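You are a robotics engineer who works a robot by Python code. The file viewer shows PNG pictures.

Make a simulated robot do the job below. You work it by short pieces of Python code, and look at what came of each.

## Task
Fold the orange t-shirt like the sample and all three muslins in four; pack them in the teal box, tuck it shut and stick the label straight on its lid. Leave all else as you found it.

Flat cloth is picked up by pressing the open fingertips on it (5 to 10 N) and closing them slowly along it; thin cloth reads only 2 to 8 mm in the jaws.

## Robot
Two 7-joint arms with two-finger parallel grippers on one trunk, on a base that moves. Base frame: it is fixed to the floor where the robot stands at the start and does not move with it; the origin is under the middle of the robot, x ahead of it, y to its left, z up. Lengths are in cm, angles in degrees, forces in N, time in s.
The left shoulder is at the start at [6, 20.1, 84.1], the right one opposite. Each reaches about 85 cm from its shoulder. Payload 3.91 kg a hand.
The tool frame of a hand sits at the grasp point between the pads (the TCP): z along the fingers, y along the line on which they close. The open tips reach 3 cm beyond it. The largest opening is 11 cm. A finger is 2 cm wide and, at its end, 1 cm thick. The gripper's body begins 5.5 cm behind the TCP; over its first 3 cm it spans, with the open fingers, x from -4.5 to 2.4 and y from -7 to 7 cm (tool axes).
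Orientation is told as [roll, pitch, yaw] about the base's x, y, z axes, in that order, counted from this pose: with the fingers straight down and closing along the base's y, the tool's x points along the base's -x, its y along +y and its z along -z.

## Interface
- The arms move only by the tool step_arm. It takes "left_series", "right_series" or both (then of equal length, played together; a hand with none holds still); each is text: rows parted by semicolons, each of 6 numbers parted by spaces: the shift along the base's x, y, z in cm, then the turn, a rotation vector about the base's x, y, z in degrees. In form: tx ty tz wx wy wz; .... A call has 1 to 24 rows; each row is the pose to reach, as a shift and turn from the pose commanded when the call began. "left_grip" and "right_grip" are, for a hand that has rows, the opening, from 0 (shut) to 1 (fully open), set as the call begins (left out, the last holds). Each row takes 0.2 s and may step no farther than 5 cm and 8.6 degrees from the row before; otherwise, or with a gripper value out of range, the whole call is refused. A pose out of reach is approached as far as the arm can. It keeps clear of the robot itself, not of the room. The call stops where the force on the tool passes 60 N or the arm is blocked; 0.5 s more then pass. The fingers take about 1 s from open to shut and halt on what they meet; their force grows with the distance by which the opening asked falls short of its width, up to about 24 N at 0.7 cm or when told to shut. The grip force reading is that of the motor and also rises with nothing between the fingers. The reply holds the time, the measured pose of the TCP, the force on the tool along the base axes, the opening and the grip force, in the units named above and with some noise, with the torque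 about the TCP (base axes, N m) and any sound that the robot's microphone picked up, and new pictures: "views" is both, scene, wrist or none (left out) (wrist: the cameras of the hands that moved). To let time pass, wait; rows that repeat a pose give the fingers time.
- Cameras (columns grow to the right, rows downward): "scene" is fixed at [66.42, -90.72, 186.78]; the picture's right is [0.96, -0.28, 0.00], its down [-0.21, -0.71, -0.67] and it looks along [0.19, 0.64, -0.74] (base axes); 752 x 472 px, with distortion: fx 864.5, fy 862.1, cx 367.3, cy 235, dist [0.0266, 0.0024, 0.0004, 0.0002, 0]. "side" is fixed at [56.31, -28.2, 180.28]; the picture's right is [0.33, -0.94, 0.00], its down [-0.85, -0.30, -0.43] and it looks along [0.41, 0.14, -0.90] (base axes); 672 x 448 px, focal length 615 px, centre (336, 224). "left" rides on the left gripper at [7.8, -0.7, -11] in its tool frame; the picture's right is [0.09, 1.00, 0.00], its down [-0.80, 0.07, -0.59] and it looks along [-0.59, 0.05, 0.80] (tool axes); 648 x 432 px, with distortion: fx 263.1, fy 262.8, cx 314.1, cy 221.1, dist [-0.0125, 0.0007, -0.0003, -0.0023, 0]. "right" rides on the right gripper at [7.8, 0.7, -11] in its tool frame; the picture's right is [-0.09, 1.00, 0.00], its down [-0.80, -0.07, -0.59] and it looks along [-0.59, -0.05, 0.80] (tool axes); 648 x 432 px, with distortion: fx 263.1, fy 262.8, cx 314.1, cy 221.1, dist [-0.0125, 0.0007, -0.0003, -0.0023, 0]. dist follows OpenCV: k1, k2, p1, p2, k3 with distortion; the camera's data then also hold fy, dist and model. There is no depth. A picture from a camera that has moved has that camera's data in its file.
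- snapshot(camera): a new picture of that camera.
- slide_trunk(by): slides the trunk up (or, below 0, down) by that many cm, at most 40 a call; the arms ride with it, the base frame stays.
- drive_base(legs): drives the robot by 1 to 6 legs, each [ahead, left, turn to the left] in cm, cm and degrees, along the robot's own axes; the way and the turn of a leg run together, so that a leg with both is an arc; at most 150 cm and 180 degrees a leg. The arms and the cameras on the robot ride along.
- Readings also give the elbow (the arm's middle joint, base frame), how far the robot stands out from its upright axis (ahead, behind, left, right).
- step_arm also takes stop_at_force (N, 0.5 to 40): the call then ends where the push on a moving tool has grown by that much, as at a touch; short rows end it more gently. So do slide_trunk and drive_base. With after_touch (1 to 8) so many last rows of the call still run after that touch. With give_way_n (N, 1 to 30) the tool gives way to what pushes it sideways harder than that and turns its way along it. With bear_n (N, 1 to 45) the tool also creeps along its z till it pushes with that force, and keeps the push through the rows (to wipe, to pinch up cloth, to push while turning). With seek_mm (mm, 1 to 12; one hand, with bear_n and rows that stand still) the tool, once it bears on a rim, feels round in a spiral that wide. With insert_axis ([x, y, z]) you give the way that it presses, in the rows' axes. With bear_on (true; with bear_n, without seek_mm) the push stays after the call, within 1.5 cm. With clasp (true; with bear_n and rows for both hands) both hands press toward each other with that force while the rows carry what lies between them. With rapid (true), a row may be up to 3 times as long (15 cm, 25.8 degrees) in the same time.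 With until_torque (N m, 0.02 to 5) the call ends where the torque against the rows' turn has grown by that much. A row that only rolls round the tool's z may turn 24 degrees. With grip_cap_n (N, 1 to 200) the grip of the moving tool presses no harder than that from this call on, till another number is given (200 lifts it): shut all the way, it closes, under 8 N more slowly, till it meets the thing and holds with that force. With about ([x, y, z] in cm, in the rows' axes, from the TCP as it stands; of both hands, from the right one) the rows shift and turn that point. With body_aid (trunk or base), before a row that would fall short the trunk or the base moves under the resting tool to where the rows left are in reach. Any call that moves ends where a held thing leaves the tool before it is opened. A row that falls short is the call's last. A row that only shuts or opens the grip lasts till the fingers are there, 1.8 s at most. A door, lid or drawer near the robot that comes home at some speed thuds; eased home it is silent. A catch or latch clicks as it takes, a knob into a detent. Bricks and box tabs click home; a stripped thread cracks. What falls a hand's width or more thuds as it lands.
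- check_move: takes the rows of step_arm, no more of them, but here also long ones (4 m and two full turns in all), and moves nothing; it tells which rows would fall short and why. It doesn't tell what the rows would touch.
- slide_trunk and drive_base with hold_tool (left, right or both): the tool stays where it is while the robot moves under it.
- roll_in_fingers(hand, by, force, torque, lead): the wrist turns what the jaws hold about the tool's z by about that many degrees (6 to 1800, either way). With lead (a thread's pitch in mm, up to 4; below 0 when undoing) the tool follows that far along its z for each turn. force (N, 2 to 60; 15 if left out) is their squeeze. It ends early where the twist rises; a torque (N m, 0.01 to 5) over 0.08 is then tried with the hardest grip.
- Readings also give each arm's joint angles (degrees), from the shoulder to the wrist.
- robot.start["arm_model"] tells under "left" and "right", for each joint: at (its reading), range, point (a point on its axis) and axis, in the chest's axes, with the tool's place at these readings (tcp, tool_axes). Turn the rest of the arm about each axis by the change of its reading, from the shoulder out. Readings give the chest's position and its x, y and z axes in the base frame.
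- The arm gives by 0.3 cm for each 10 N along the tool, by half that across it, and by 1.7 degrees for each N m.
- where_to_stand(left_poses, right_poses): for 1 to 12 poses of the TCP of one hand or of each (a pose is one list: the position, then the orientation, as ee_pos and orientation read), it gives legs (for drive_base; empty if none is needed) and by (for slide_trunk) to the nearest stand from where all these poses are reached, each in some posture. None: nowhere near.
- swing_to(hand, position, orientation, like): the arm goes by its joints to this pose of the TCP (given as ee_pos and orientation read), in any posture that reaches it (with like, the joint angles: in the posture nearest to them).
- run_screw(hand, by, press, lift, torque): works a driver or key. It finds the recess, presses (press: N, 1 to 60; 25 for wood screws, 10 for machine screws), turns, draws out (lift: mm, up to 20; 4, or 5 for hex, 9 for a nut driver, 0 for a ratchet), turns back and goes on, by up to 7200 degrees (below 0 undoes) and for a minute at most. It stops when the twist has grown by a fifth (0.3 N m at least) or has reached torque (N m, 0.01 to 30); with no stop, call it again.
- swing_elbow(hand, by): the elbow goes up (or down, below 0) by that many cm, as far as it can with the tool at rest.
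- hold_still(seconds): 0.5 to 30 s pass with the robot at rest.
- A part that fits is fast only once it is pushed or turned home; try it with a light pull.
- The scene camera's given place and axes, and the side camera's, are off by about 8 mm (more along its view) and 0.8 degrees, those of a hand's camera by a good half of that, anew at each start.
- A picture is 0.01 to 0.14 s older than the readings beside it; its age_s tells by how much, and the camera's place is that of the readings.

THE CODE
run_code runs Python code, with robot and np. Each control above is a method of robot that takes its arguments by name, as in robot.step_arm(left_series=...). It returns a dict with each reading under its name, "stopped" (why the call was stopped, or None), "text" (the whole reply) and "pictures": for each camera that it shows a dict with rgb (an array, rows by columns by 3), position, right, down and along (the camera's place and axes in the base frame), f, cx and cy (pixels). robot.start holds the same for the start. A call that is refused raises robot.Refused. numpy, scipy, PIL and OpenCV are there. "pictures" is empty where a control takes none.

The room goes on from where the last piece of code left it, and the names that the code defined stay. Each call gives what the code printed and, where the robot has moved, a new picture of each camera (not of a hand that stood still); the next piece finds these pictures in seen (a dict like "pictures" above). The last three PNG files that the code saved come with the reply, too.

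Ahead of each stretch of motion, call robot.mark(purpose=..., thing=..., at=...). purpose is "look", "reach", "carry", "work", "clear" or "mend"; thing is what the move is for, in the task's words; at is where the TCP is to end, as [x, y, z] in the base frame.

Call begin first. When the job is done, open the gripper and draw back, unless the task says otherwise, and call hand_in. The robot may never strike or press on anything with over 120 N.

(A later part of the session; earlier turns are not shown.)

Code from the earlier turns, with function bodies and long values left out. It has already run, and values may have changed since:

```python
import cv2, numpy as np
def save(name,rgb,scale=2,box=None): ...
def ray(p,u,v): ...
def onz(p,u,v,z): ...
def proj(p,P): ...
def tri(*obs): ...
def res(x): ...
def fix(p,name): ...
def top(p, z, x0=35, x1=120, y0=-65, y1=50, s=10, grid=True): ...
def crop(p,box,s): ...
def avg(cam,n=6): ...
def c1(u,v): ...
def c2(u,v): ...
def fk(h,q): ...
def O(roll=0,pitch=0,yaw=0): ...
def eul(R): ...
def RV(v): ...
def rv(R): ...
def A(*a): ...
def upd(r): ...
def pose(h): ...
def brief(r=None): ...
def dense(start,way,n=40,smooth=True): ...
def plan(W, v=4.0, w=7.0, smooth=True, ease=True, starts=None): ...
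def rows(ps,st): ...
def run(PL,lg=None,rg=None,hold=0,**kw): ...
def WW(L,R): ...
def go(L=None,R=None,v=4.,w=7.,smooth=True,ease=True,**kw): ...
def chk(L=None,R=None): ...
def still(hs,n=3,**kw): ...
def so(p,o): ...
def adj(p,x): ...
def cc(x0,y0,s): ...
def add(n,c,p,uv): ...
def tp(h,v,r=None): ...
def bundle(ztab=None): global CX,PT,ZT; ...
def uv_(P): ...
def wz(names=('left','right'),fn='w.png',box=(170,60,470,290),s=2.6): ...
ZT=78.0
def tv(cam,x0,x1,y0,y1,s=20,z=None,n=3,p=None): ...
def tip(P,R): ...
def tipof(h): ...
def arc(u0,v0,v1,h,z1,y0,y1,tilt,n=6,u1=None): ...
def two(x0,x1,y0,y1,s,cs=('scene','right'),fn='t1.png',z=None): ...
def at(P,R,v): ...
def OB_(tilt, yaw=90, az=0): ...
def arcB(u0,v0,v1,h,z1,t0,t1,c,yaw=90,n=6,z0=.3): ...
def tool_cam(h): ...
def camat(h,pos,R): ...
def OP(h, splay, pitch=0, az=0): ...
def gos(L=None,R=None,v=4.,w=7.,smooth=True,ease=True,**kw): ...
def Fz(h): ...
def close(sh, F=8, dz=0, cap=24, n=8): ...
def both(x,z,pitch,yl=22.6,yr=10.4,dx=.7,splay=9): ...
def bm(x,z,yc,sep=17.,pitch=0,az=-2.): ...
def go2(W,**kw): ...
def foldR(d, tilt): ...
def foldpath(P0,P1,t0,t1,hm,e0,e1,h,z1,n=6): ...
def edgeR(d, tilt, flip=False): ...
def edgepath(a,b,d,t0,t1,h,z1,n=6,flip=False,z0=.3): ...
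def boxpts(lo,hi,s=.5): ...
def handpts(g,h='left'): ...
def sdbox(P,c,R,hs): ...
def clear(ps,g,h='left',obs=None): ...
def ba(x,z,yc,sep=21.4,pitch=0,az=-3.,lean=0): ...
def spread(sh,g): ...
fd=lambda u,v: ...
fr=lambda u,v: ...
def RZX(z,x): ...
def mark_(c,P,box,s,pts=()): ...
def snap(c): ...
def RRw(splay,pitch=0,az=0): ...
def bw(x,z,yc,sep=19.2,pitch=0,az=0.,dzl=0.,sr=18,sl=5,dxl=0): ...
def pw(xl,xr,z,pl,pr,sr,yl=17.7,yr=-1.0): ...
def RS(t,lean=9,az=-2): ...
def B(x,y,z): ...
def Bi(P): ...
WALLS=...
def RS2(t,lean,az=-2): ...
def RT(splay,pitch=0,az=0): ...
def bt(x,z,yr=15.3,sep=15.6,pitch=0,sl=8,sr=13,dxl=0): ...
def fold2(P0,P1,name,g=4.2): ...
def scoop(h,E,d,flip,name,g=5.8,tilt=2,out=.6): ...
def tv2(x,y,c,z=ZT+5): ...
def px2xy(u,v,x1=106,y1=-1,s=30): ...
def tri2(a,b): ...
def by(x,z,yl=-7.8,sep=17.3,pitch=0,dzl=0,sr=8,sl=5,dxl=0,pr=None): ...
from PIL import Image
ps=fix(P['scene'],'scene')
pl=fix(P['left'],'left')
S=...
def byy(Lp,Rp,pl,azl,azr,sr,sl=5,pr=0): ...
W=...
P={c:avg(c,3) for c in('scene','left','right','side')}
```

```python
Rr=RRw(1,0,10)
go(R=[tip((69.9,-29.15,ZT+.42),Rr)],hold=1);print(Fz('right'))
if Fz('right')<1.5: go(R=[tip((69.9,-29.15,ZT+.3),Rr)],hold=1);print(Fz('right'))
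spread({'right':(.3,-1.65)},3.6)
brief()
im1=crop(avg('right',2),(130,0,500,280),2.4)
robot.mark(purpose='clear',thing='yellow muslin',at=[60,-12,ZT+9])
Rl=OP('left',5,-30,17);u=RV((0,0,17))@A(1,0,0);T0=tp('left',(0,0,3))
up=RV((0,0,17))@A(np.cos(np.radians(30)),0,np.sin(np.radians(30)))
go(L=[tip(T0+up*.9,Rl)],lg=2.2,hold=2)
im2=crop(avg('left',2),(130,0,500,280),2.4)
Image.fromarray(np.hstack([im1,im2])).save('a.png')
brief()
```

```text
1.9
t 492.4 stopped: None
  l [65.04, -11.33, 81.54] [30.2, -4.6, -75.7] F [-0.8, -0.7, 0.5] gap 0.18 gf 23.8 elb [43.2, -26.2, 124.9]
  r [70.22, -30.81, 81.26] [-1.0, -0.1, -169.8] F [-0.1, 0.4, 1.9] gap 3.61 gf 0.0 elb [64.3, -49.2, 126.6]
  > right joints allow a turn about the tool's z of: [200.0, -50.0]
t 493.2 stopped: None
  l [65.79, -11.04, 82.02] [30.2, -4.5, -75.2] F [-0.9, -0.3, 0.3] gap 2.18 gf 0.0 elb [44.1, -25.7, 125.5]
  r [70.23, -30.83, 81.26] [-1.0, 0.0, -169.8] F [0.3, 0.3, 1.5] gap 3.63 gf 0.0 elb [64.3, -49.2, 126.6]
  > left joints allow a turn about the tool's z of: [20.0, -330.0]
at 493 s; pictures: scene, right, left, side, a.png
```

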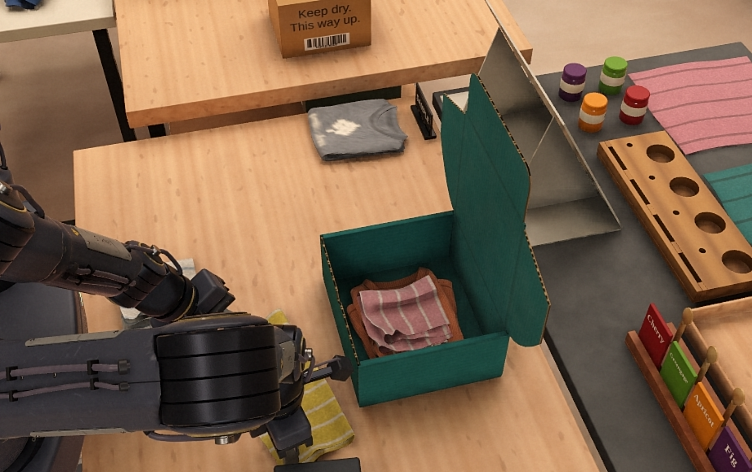

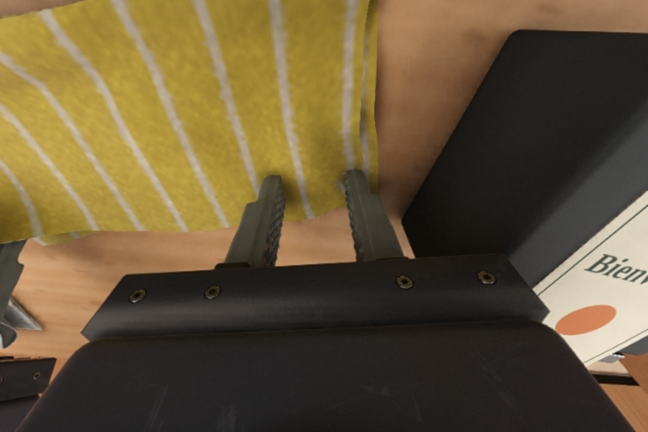

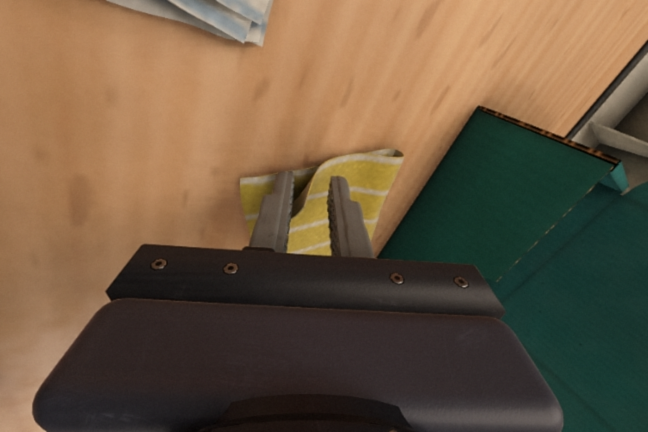

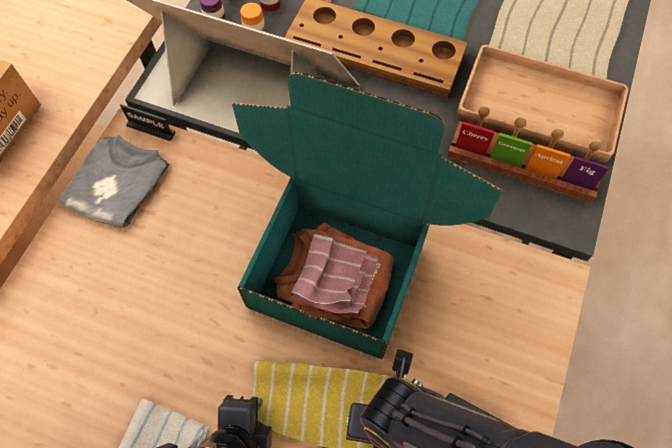

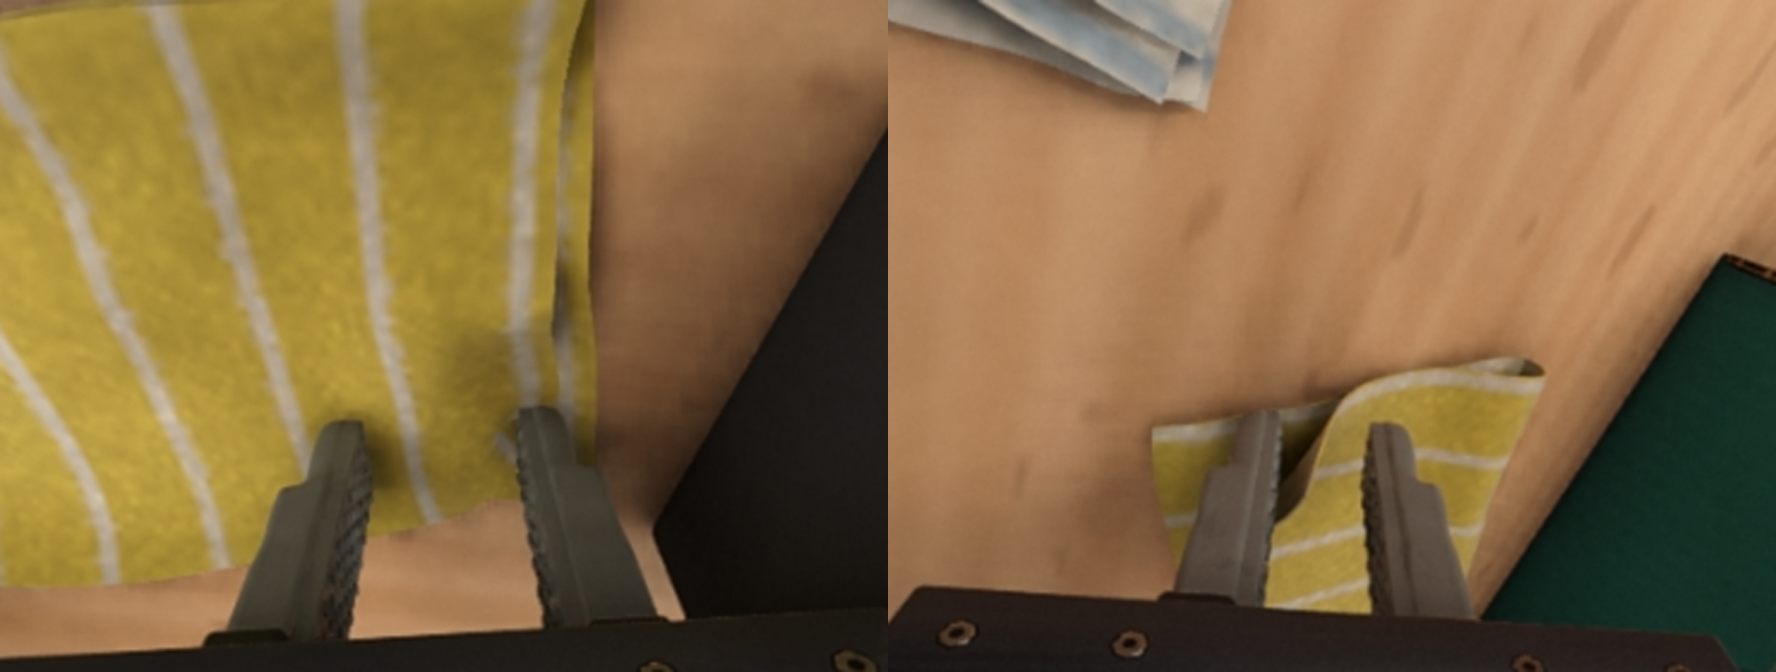

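```python
T0=tp('left',(0,0,3));u=RV((0,0,17))@A(1,0,0)
Lw=[tip(T0-u*1.6+A(0,0,.5),Rl),tip(T0-u*3.4+A(0,0,2.6),OP('left',5,-24,15)),tip((61,-5,ZT+8.5),OP('left',5,-10,0)),tip((59,14,ZT+12),OP('left',4,0,-60))]
Rw=[tip((70.25,-30.8,ZT+1.5),Rr),tip((70.8,-30.8,ZT+3.5),Rr),tip((72,-30.9,ZT+6),Rr),tip((73,-31,ZT+7),RRw(2,0,10))]
gos(L=Lw,R=Rw,v=3.5,w=8)
brief()
P={c:avg(c,3) for c in('scene','left','right','side')}
Image.fromarray(np.hstack([tv(c,58,85,-38,-4,s=19,p=P[c]) for c in('left','side','right')])).save('t1.png')
```

```text
t 497.2 stopped: None
  l [59.15, 14.15, 92.89] [-0.1, -3.8, -150.1] F [-0.7, -0.4, -0.2] gap 2.18 gf 0.2 elb [47.3, 23.1, 140.6]
  r [72.99, -31.02, 88.0] [-1.9, 0.2, -170.3] F [0.3, -0.3, -0.2] gap 3.63 gf 0.0 elb [61.3, -50.8, 130.4]
  > left joints allow a turn about the tool's z of: [60.0, -360.0]
  > right joints allow a turn about the tool's z of: [360.0, -40.0]
at 497 s; pictures: scene, right, left, side, t1.png
```

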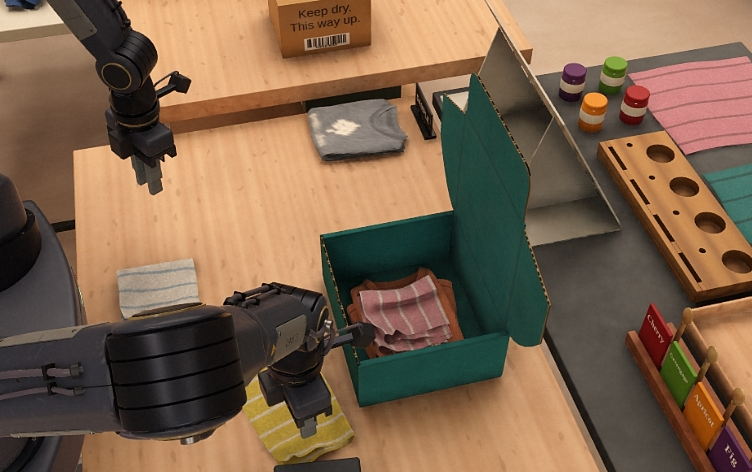

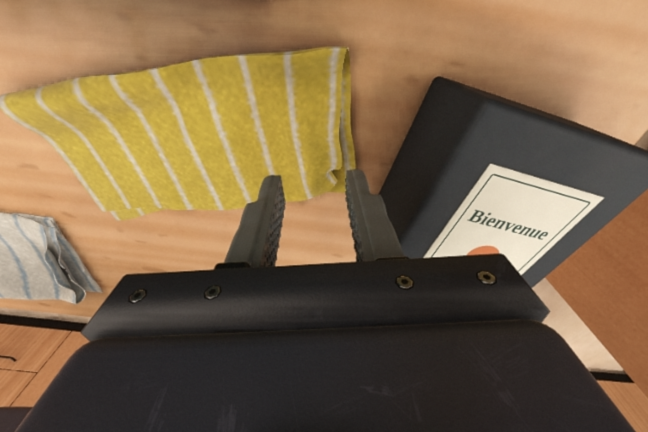

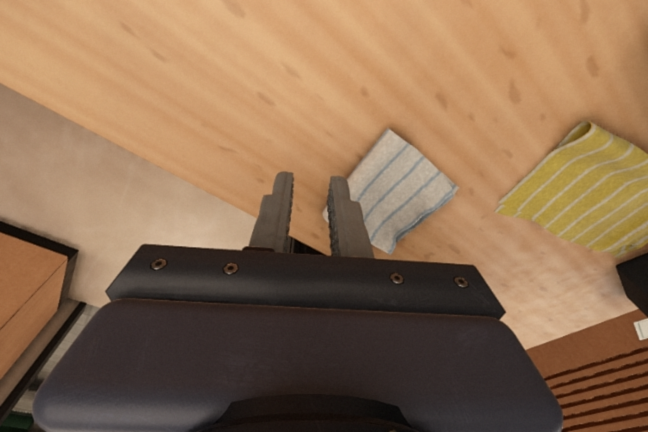

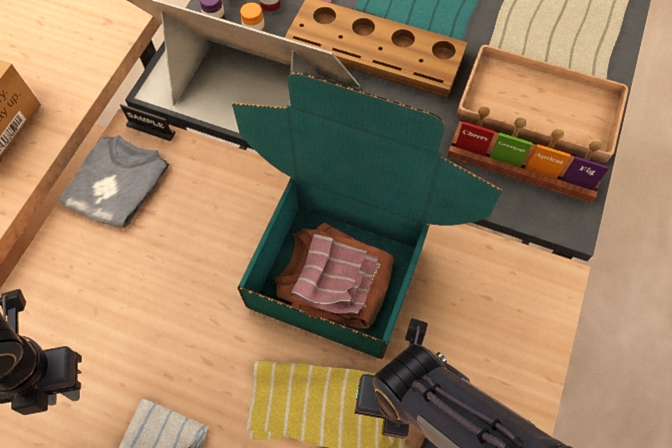

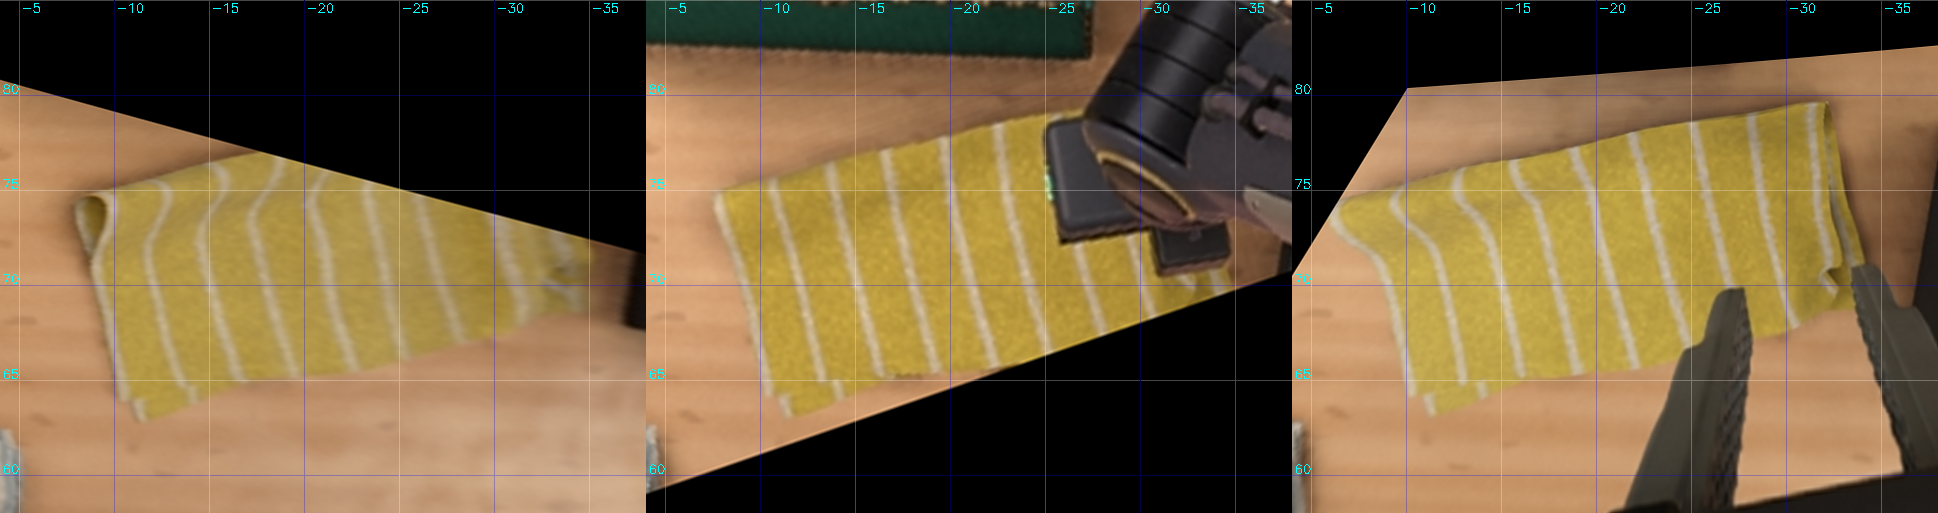

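```python
pr=avg('right',6);sc=avg('scene',6)
Image.fromarray(np.hstack([crop(pr,(280,120,400,230),7),crop(sc,(240,390,360,470),7)[:770] if False else cv2.resize(crop(sc,(250,392,338,472),8),(847,770))])).save('a.png')
P0=A(74.3,-33.1);P1=A(69.0,-9.0);d=(P1-P0)/np.linalg.norm(P1-P0);print(d,np.linalg.norm(P1-P0))
a=P0+d*1.6;Re=edgeR(d,2)
print(clear([tip((*a,ZT+.1),Re)],4.2,'right',WALLS))
Wf=[tip((*a,ZT+.6),Re)]+edgepath(P0+d*3.4,P1-d*4.0,d,2,-44,6.7,1.6)
print(clear(Wf,.4,'right',WALLS));chk(R=Wf)
```

```text
[-0.21  0.98] 24.675899173079795
{('fing', 'disp'): 2.4, ('body', 'disp'): 0.9, ('body', 'label'): 0.7, ('cam', 'front'): 2.3, ('cam', 'rw'): 2.1}
{('body', 'disp'): 1.4, ('body', 'label'): 1.2, ('cam', 'front'): 2.7, ('cam', 'rw'): 2.5}
every row is in reach
at 497 s; pictures: scene, side, a.png
```

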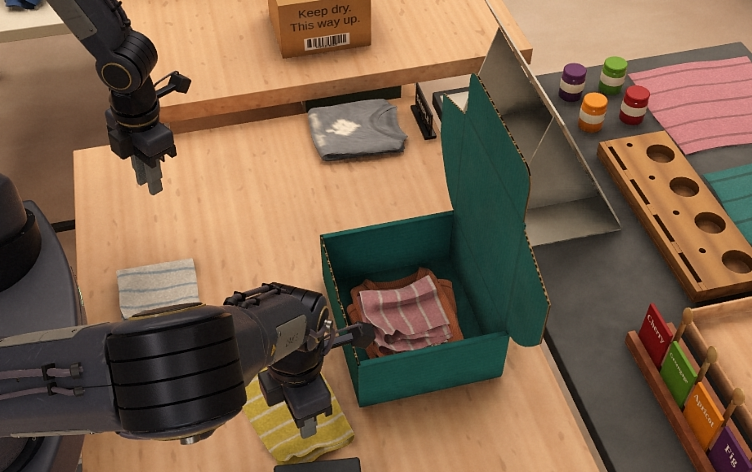

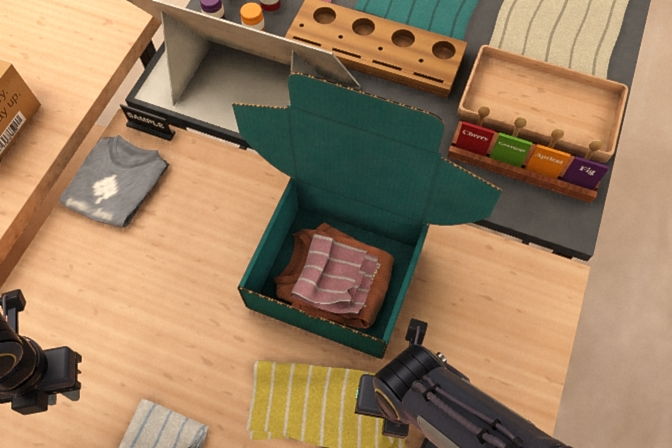

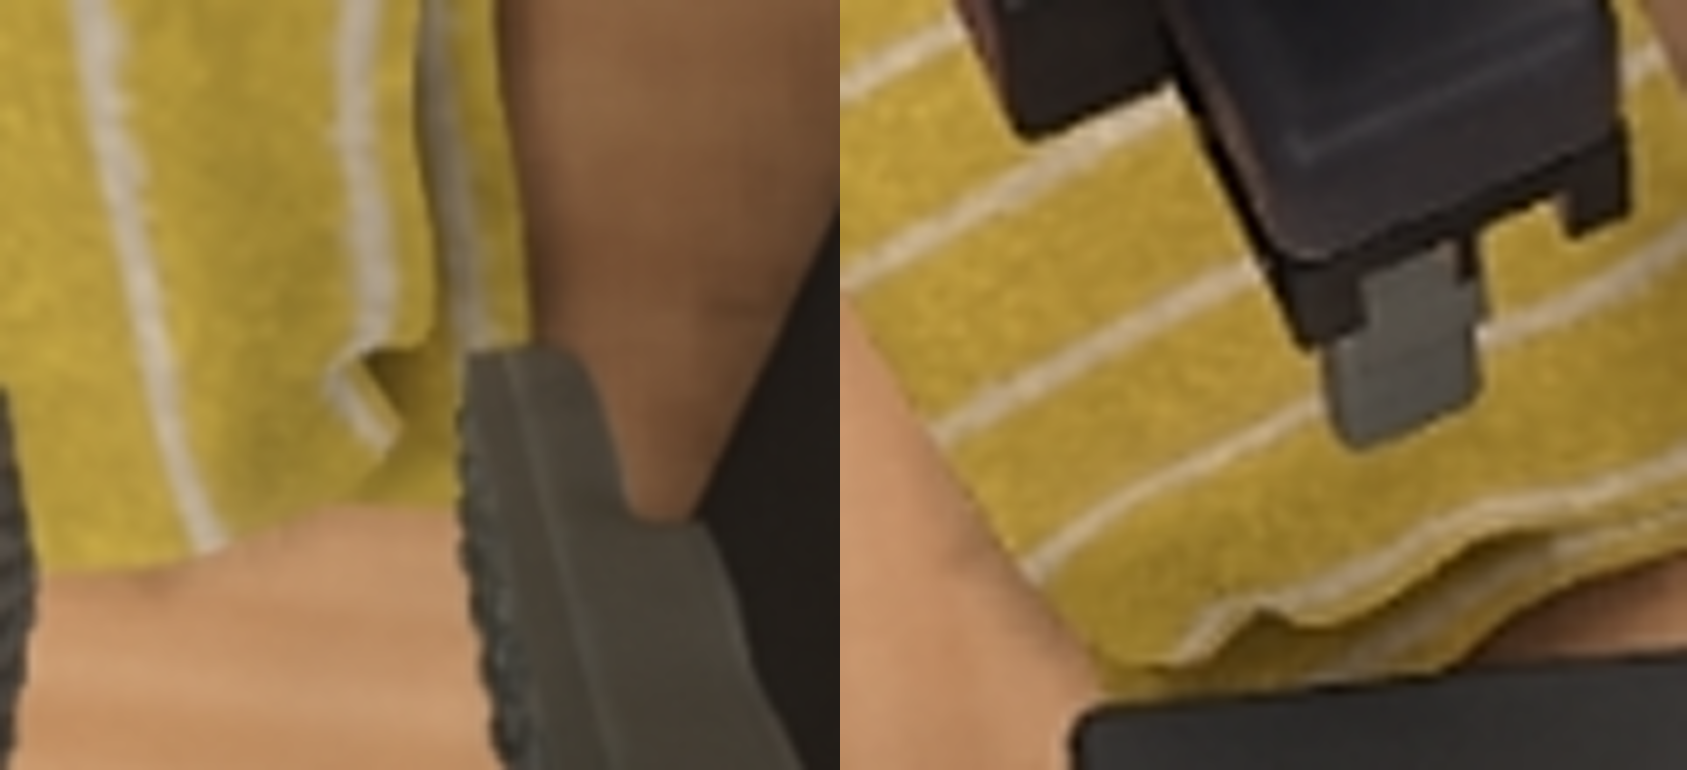

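```python
g=4.2;a=P0+d*(g/2-.5);Re=edgeR(d,1.5)
robot.mark(purpose='reach',thing='yellow muslin, right edge',at=[a[0],a[1],ZT+3])
gos(R=[tip((*a,ZT+2),Re),tip((*a,ZT+.6),Re)],rg=g,v=3.5)
print(Fz('right'))
go(R=[tip((*a,ZT+.12),Re)],hold=1);print(Fz('right'))
im1=crop(avg('right',2),(130,0,500,260),2.4)
close({'right':d*1.8},F=6.5);brief()
Image.fromarray(np.hstack([im1,crop(avg('right',2),(130,0,500,260),2.4)])).save('a.png')
```

```text
0.1
1.8
t 500.7 stopped: None
  l [59.14, 14.17, 92.89] [-0.1, -3.8, -150.1] F [-0.7, -0.5, -0.2] gap 2.18 gf 0.1 elb [47.4, 23.1, 140.6]
  r [73.63, -29.79, 81.13] [-1.5, -0.1, -167.4] F [-0.2, -0.2, 8.0] gap 0.48 gf 4.4 elb [64.9, -49.1, 125.1]
  > right joints allow a turn about the tool's z of: [360.0, -40.0]
at 501 s; pictures: scene, right, side, a.png
```

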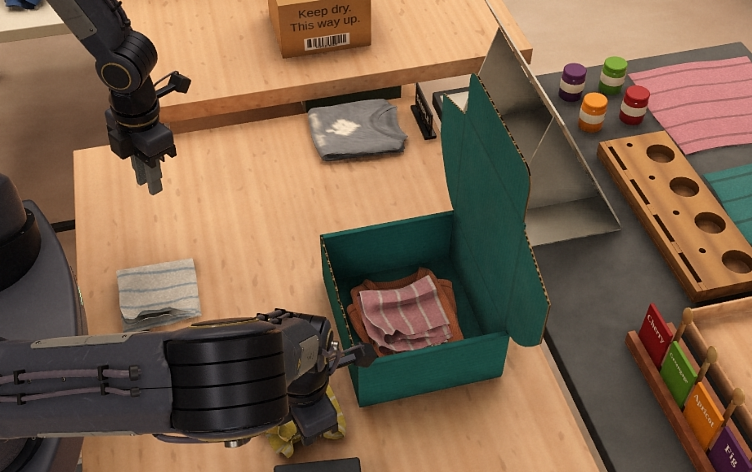

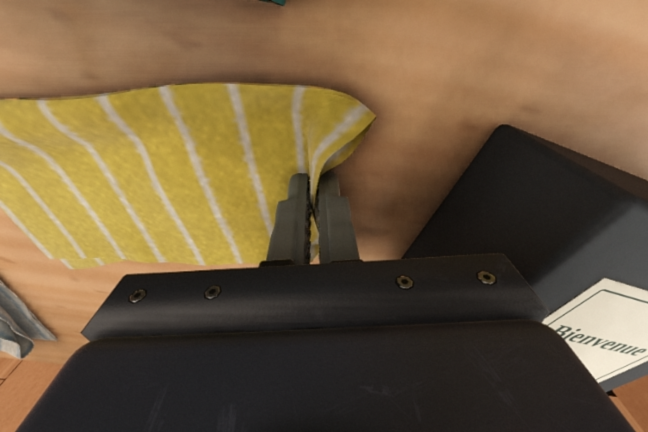

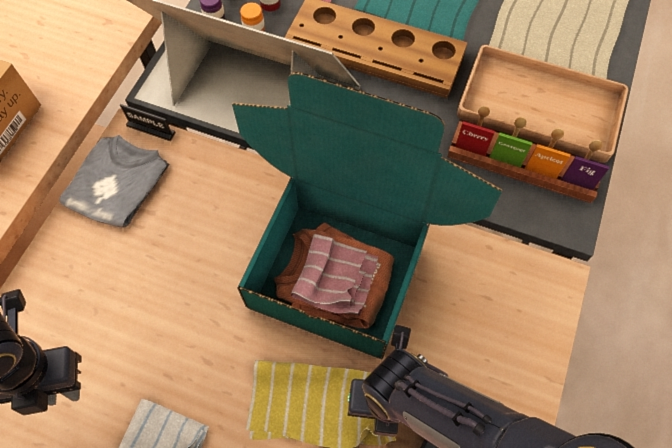

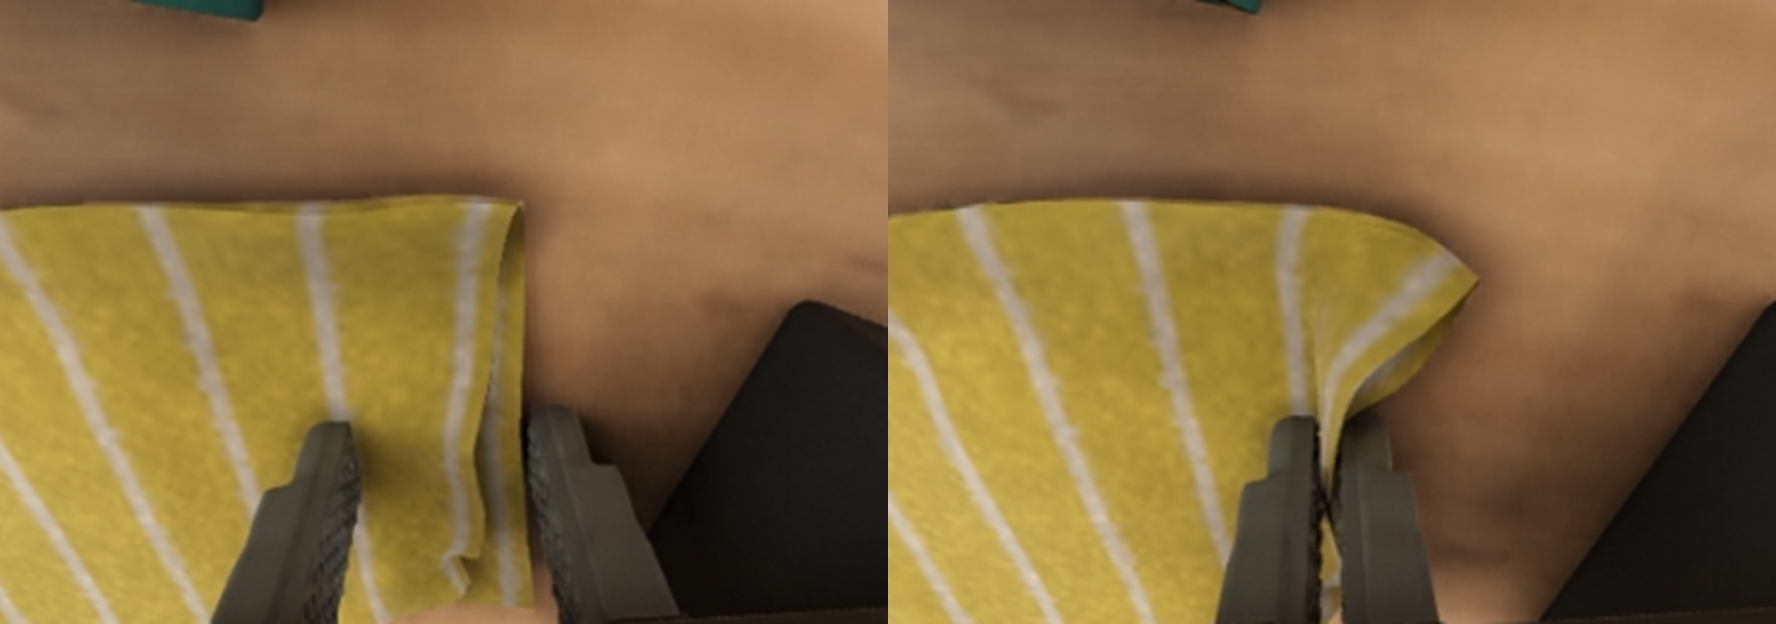

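```python
T0=tp('right',(0,0,3))
Wf=edgepath(T0[:2],P1-d*3.2,d,1.5,-44,6.7,1.6)
robot.mark(purpose='work',thing='yellow muslin, second fold',at=[float(v) for v in Wf[-1][0]])
gos(R=Wf,v=2.6,w=6,rg=0,grip_cap_n=200,hold=1)
brief()
P={c:avg(c,3) for c in('scene','left','right','side')}
Image.fromarray(np.hstack([tv(c,58,85,-32,-2,s=19,p=P[c]) for c in('scene','side','right')])).save('t1.png')
```

```text
t 503.6 stopped: None
  l [59.15, 14.21, 92.89] [-0.1, -3.8, -150.1] F [-0.7, -0.5, -0.3] gap 2.18 gf 0.0 elb [47.3, 23.0, 140.7]
  r [69.12, -10.07, 81.45] [44.1, 0.3, -167.7] F [0.1, 0.5, 0.0] gap 0.27 gf 23.5 elb [64.2, -17.2, 119.4]
  > right joints allow a turn about the tool's z of: [310.0, -70.0]
at 504 s; pictures: scene, right, side, t1.png
```

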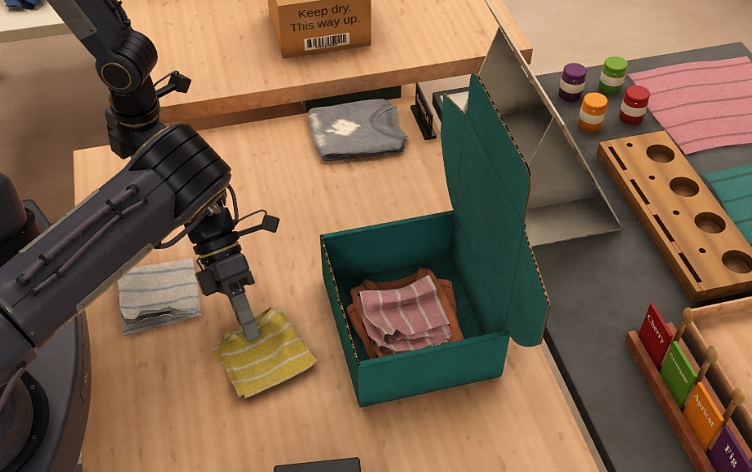

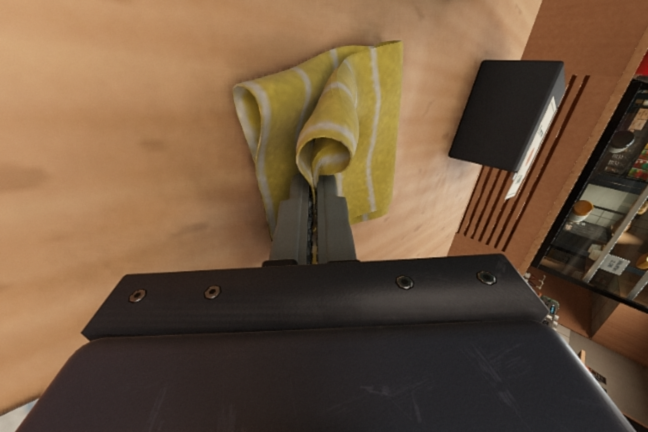

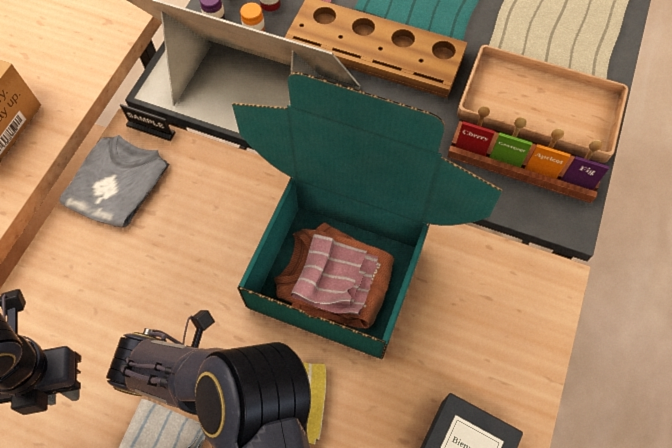

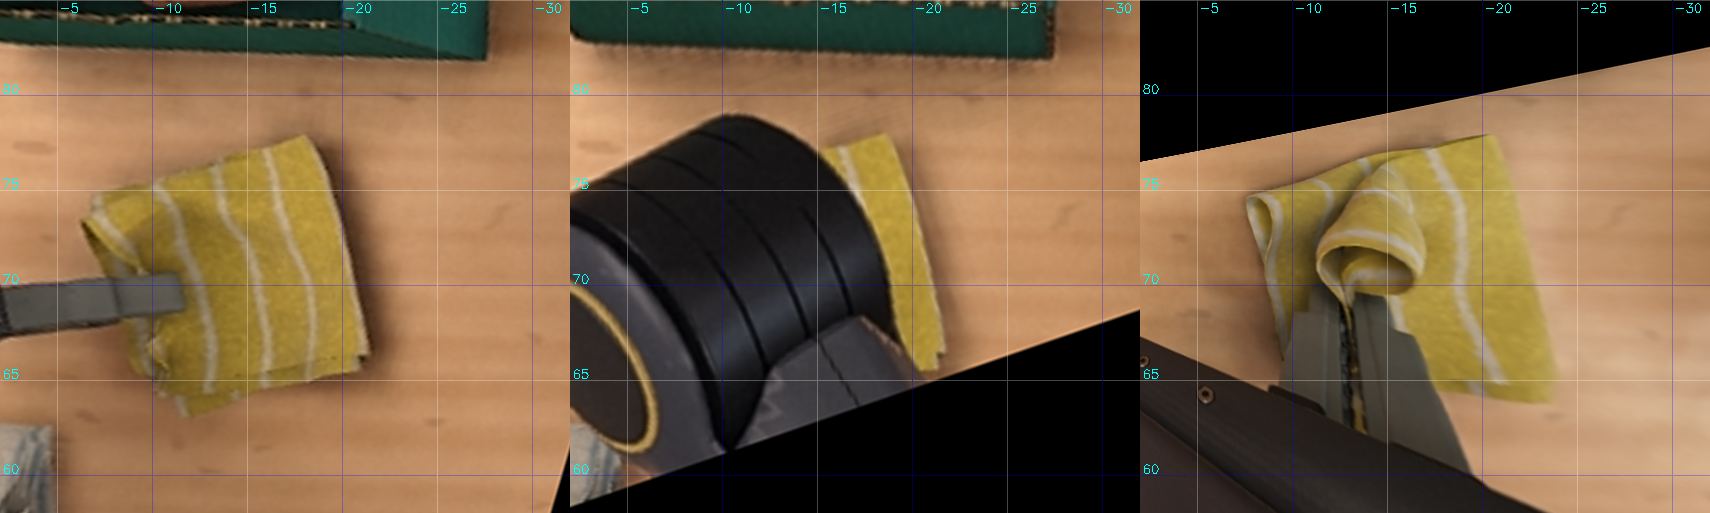

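```python
T0=tp('right',(0,0,3));d3=np.r_[d,0];c,s_=np.cos(np.radians(44)),np.sin(np.radians(44))
upv=-d3*c+A(0,0,s_)
go(R=[tip(T0+upv*1.5,edgeR(d,-44))],rg=3.4,v=.8,ease=False,hold=2)
im1=crop(avg('right',2),(130,0,500,260),2.4)
Wf=[tip((*(T0[:2]+d*k),ZT+z),edgeR(d,t)) for k,z,t in[(.3,2.2,-25),(2.7,1.75,-10),(5.9,1.6,-3),(8.3,2.1,0),(8.5,5,0),(4,9,0)]]
gos(R=Wf,v=2.6,w=6)
brief()
P={c:avg(c,3) for c in('scene','left','right','side')}
Image.fromarray(np.hstack([tv(c,58,85,-28,0,s=21,p=P[c]) for c in('scene','left','right')])).save('t1.png')
```

```text
t 507.7 stopped: None
  l [59.15, 14.22, 92.87] [-0.1, -3.9, -150.1] F [-0.6, -0.5, -0.2] gap 2.18 gf 0.1 elb [47.3, 23.1, 140.6]
  r [68.73, -8.22, 89.95] [0.0, 0.2, -167.4] F [0.2, 0.1, 0.1] gap 3.36 gf 0.0 elb [66.9, -34.1, 128.1]
  > right joints allow a turn about the tool's z of: [360.0, -70.0]
at 508 s; pictures: scene, right, side, t1.png
```

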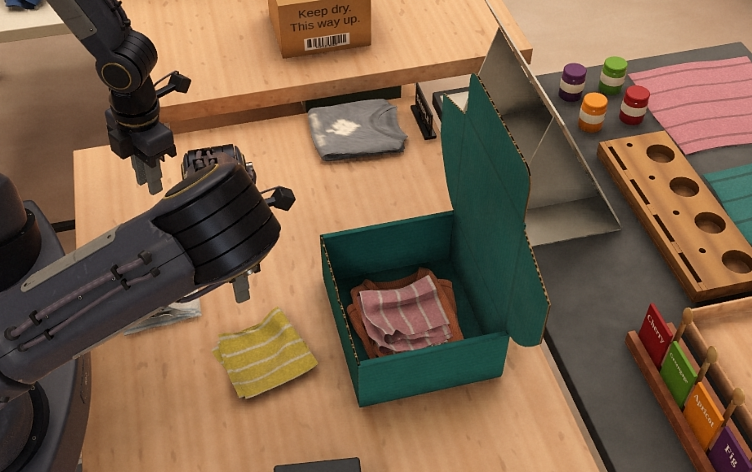

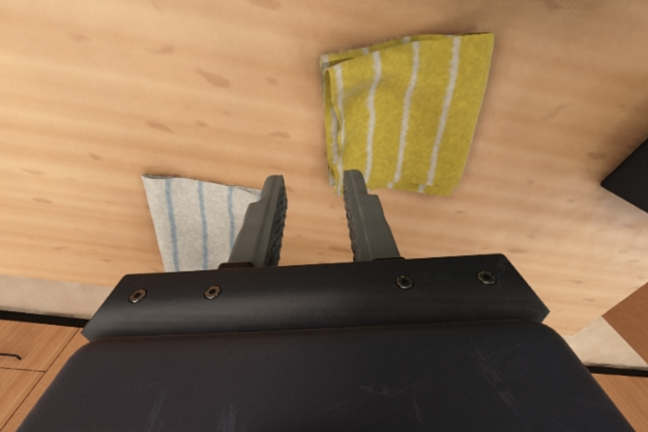

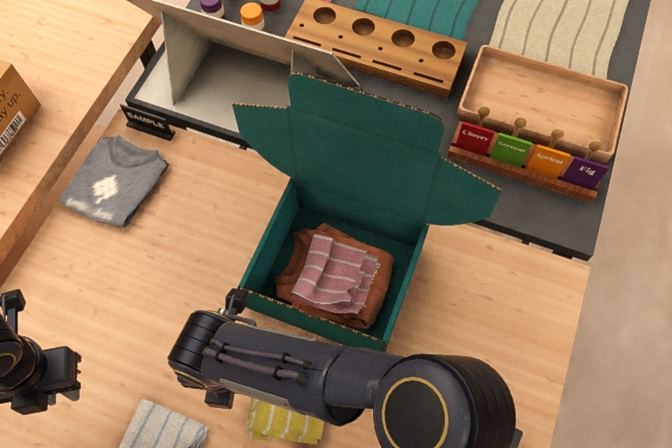

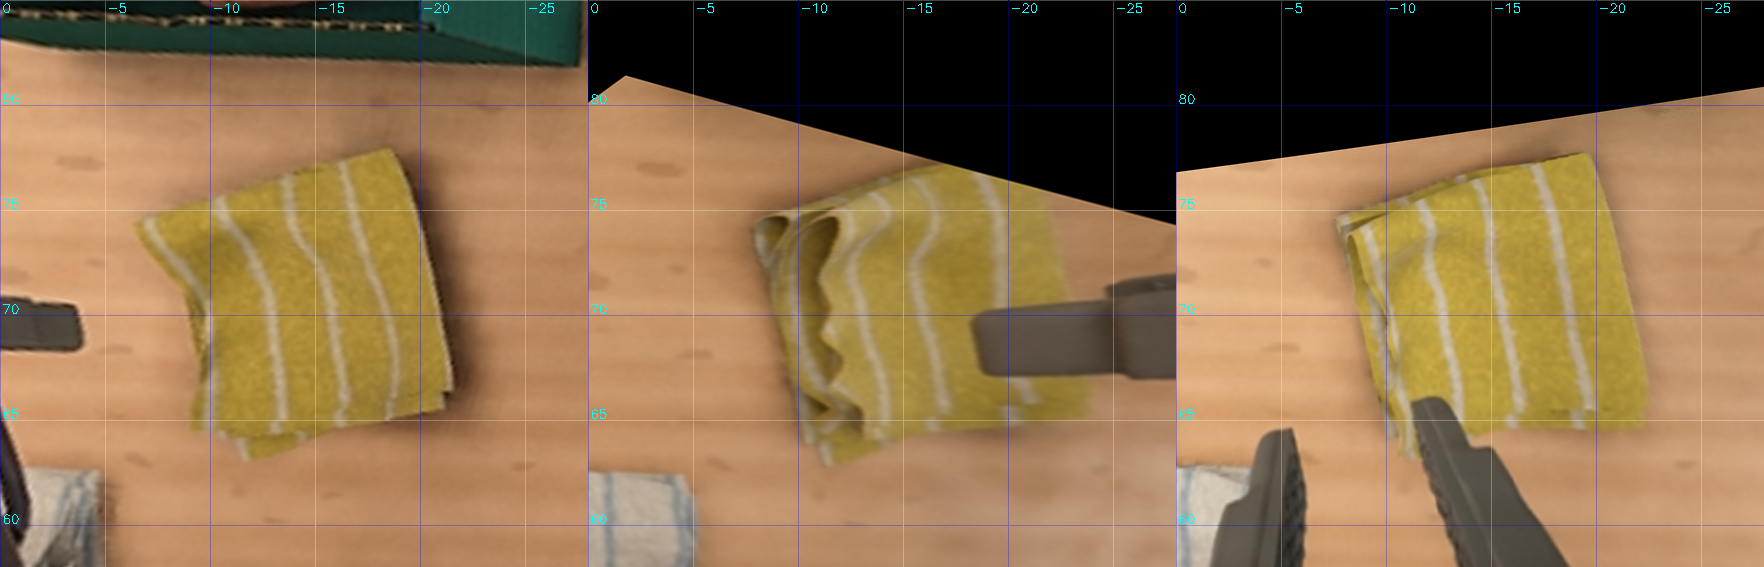

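```python
robot.mark(purpose='reach',thing='pink muslin in the box, to smooth it',at=[91.5,-16,ZT+14])
Rw=[tip((72,-12,ZT+15),O(yaw=130)),tip((81,-15,ZT+17),RV((0,-3,0))@O(yaw=55)),tip((91,-16.5,ZT+12),RS2(0,5))]
Lw=[tip((58,12,ZT+11),O(yaw=-160)),tip((56.5,8,ZT+9),O(yaw=-172)),tip((55.5,5.5,ZT+7),edgeR(A(0,-1),2,True))]
print(clear(plan({'right':Rw})['right'],3.4,'right',WALLS))
gos(L=Lw,R=Rw,rg=0,lg=5.8,v=4,w=8.4)
brief()
P={c:avg(c,3) for c in('scene','left','right','side')}
Image.fromarray(np.hstack([tv(c,81,105,-28,-2,s=24,z=ZT+3.3,p=P[c]) for c in('scene','side','right')])).save('t1.png')
```

```text
{}
NOT RUN: right hand would fall short: row 22, 23, 24 (row 22: joint 7 at its end (1 is at the shoulder); short by 0.8 cm and 142.0 degrees; another posture of the arm reaches the last pose; with body_aid the robot looks for a place from which the rows are in reach)
Traceback (most recent call last):
  File "code176", line 6, in <module>
    gos(L=Lw,R=Rw,rg=0,lg=5.8,v=4,w=8.4)
    ~~~^^^^^^^^^^^^^^^^^^^^^^^^^^^^^^^^^
  File "code28", line 7, in gos
    print('NOT RUN:',r['text']);raise RuntimeError('reach')
                                ^^^^^^^^^^^^^^^^^^^^^^^^^^^
RuntimeError: reach
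at 508 s; pictures: scene, side
```

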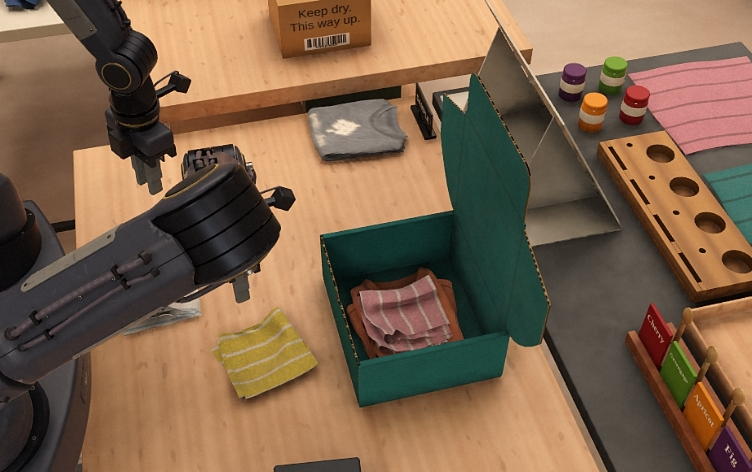

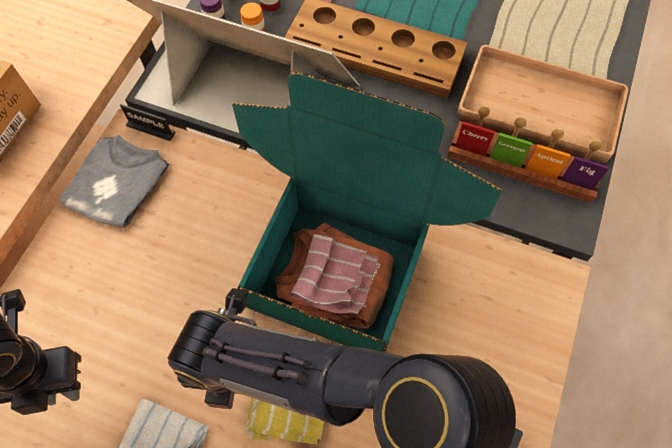

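```python
def rows(ps,st):
    out=[];prev=np.zeros(3)
    for p,R in ps:
        w=rv(R@st[1].T);n=np.linalg.norm(w)
        if n>90:
            w2=w/n*(n-360)
            if np.linalg.norm(w2-prev)<np.linalg.norm(w-prev): w=w2
        prev=w;out.append(' '.join('%.3f'%x for x in np.r_[p-st[0],w]))
    return '; '.join(out)
gos(L=Lw,R=Rw,rg=0,lg=5.8,v=4,w=8.3)
brief()
P={c:avg(c,3) for c in('scene','left','right','side')}
Image.fromarray(np.hstack([tv(c,81,105,-28,-2,s=24,z=ZT+3.3,p=P[c]) for c in('scene','side','right')])).save('t1.png')
```

```text
t 513.6 stopped: None
  l [55.57, 5.59, 88.01] [2.1, -0.2, 179.8] F [-0.5, -0.4, -0.2] gap 5.78 gf 0.1 elb [56.5, 20.2, 136.5]
  r [90.74, -16.51, 92.86] [0.1, -4.7, -2.3] F [0.5, -0.2, -0.3] gap 0.0 gf 18.8 elb [66.3, -31.5, 129.0]
  > left joints allow a turn about the tool's z of: [150.0, -270.0]
  > right joints allow a turn about the tool's z of: [170.0, -220.0]
at 514 s; pictures: scene, right, left, side, t1.png
```

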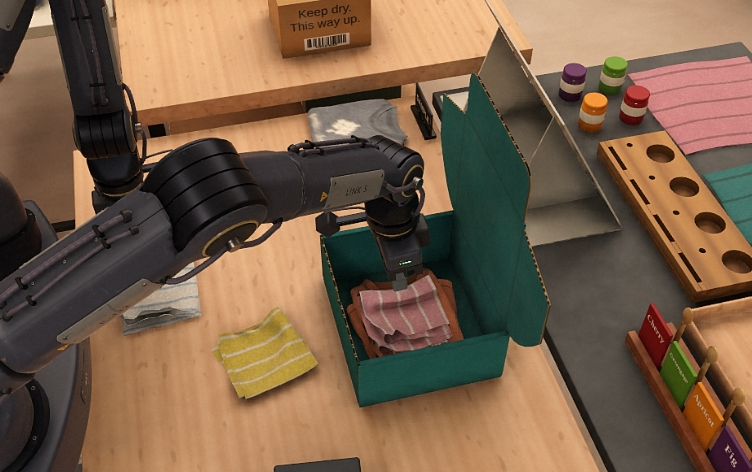

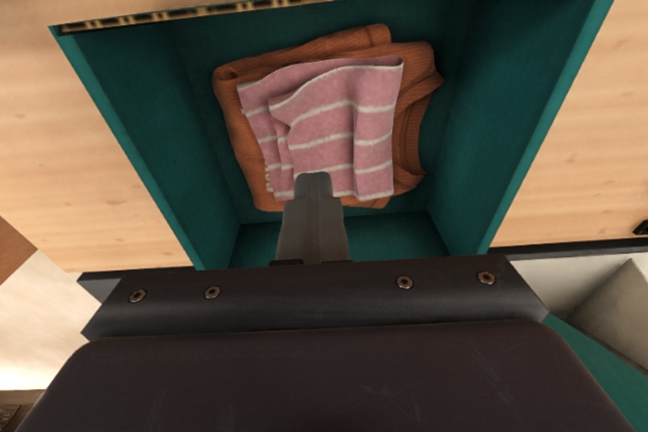

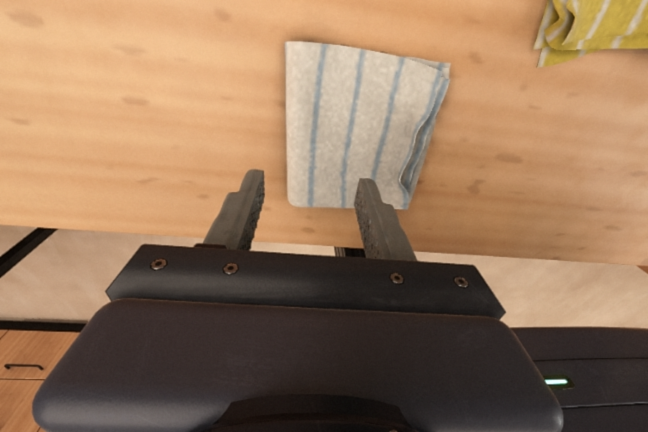

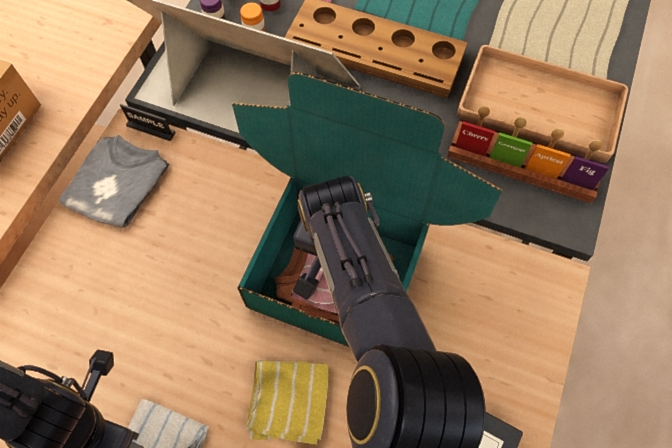

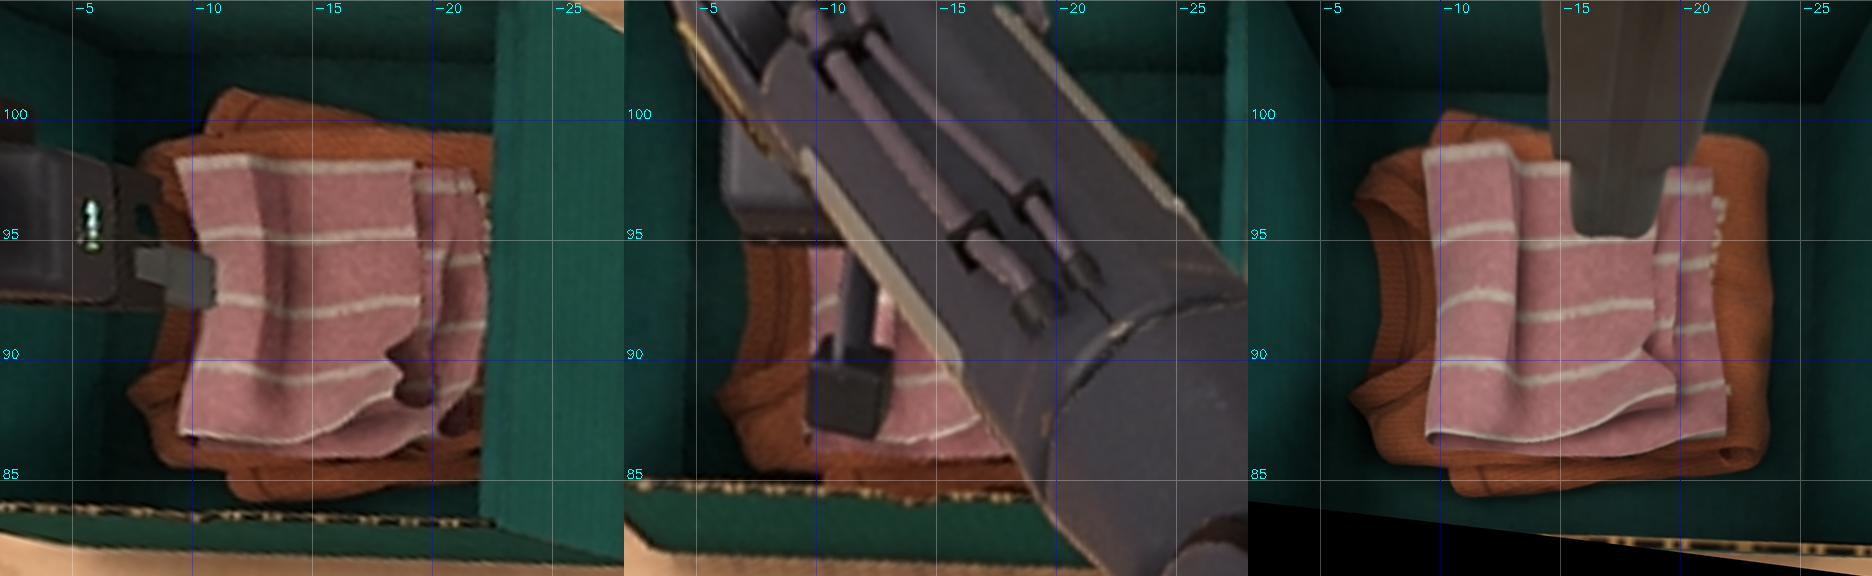

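```python
Rb=RS2(0,4)
print(clear([tip((91.4,-19,ZT+1.8),Rb)],0,'right',WALLS))
robot.mark(purpose='work',thing='pink muslin, smooth the top layer',at=[91.3,-19,ZT+5.2])
gos(R=[tip((92,-16.6,ZT+5),Rb),tip((92,-16.6,ZT+2.6),Rb)],v=2.5,hold=1)
print(Fz('right'))
im1=crop(avg('right',2),(130,0,500,260),2.4)
Image.fromarray(im1).save('a.png')
```

```text
{('body', 'rw'): 0.7, ('upper', 'rw'): 2.5, ('cam', 'front'): 2.7}
0.2
at 515 s; pictures: scene, right, side, a.png
```

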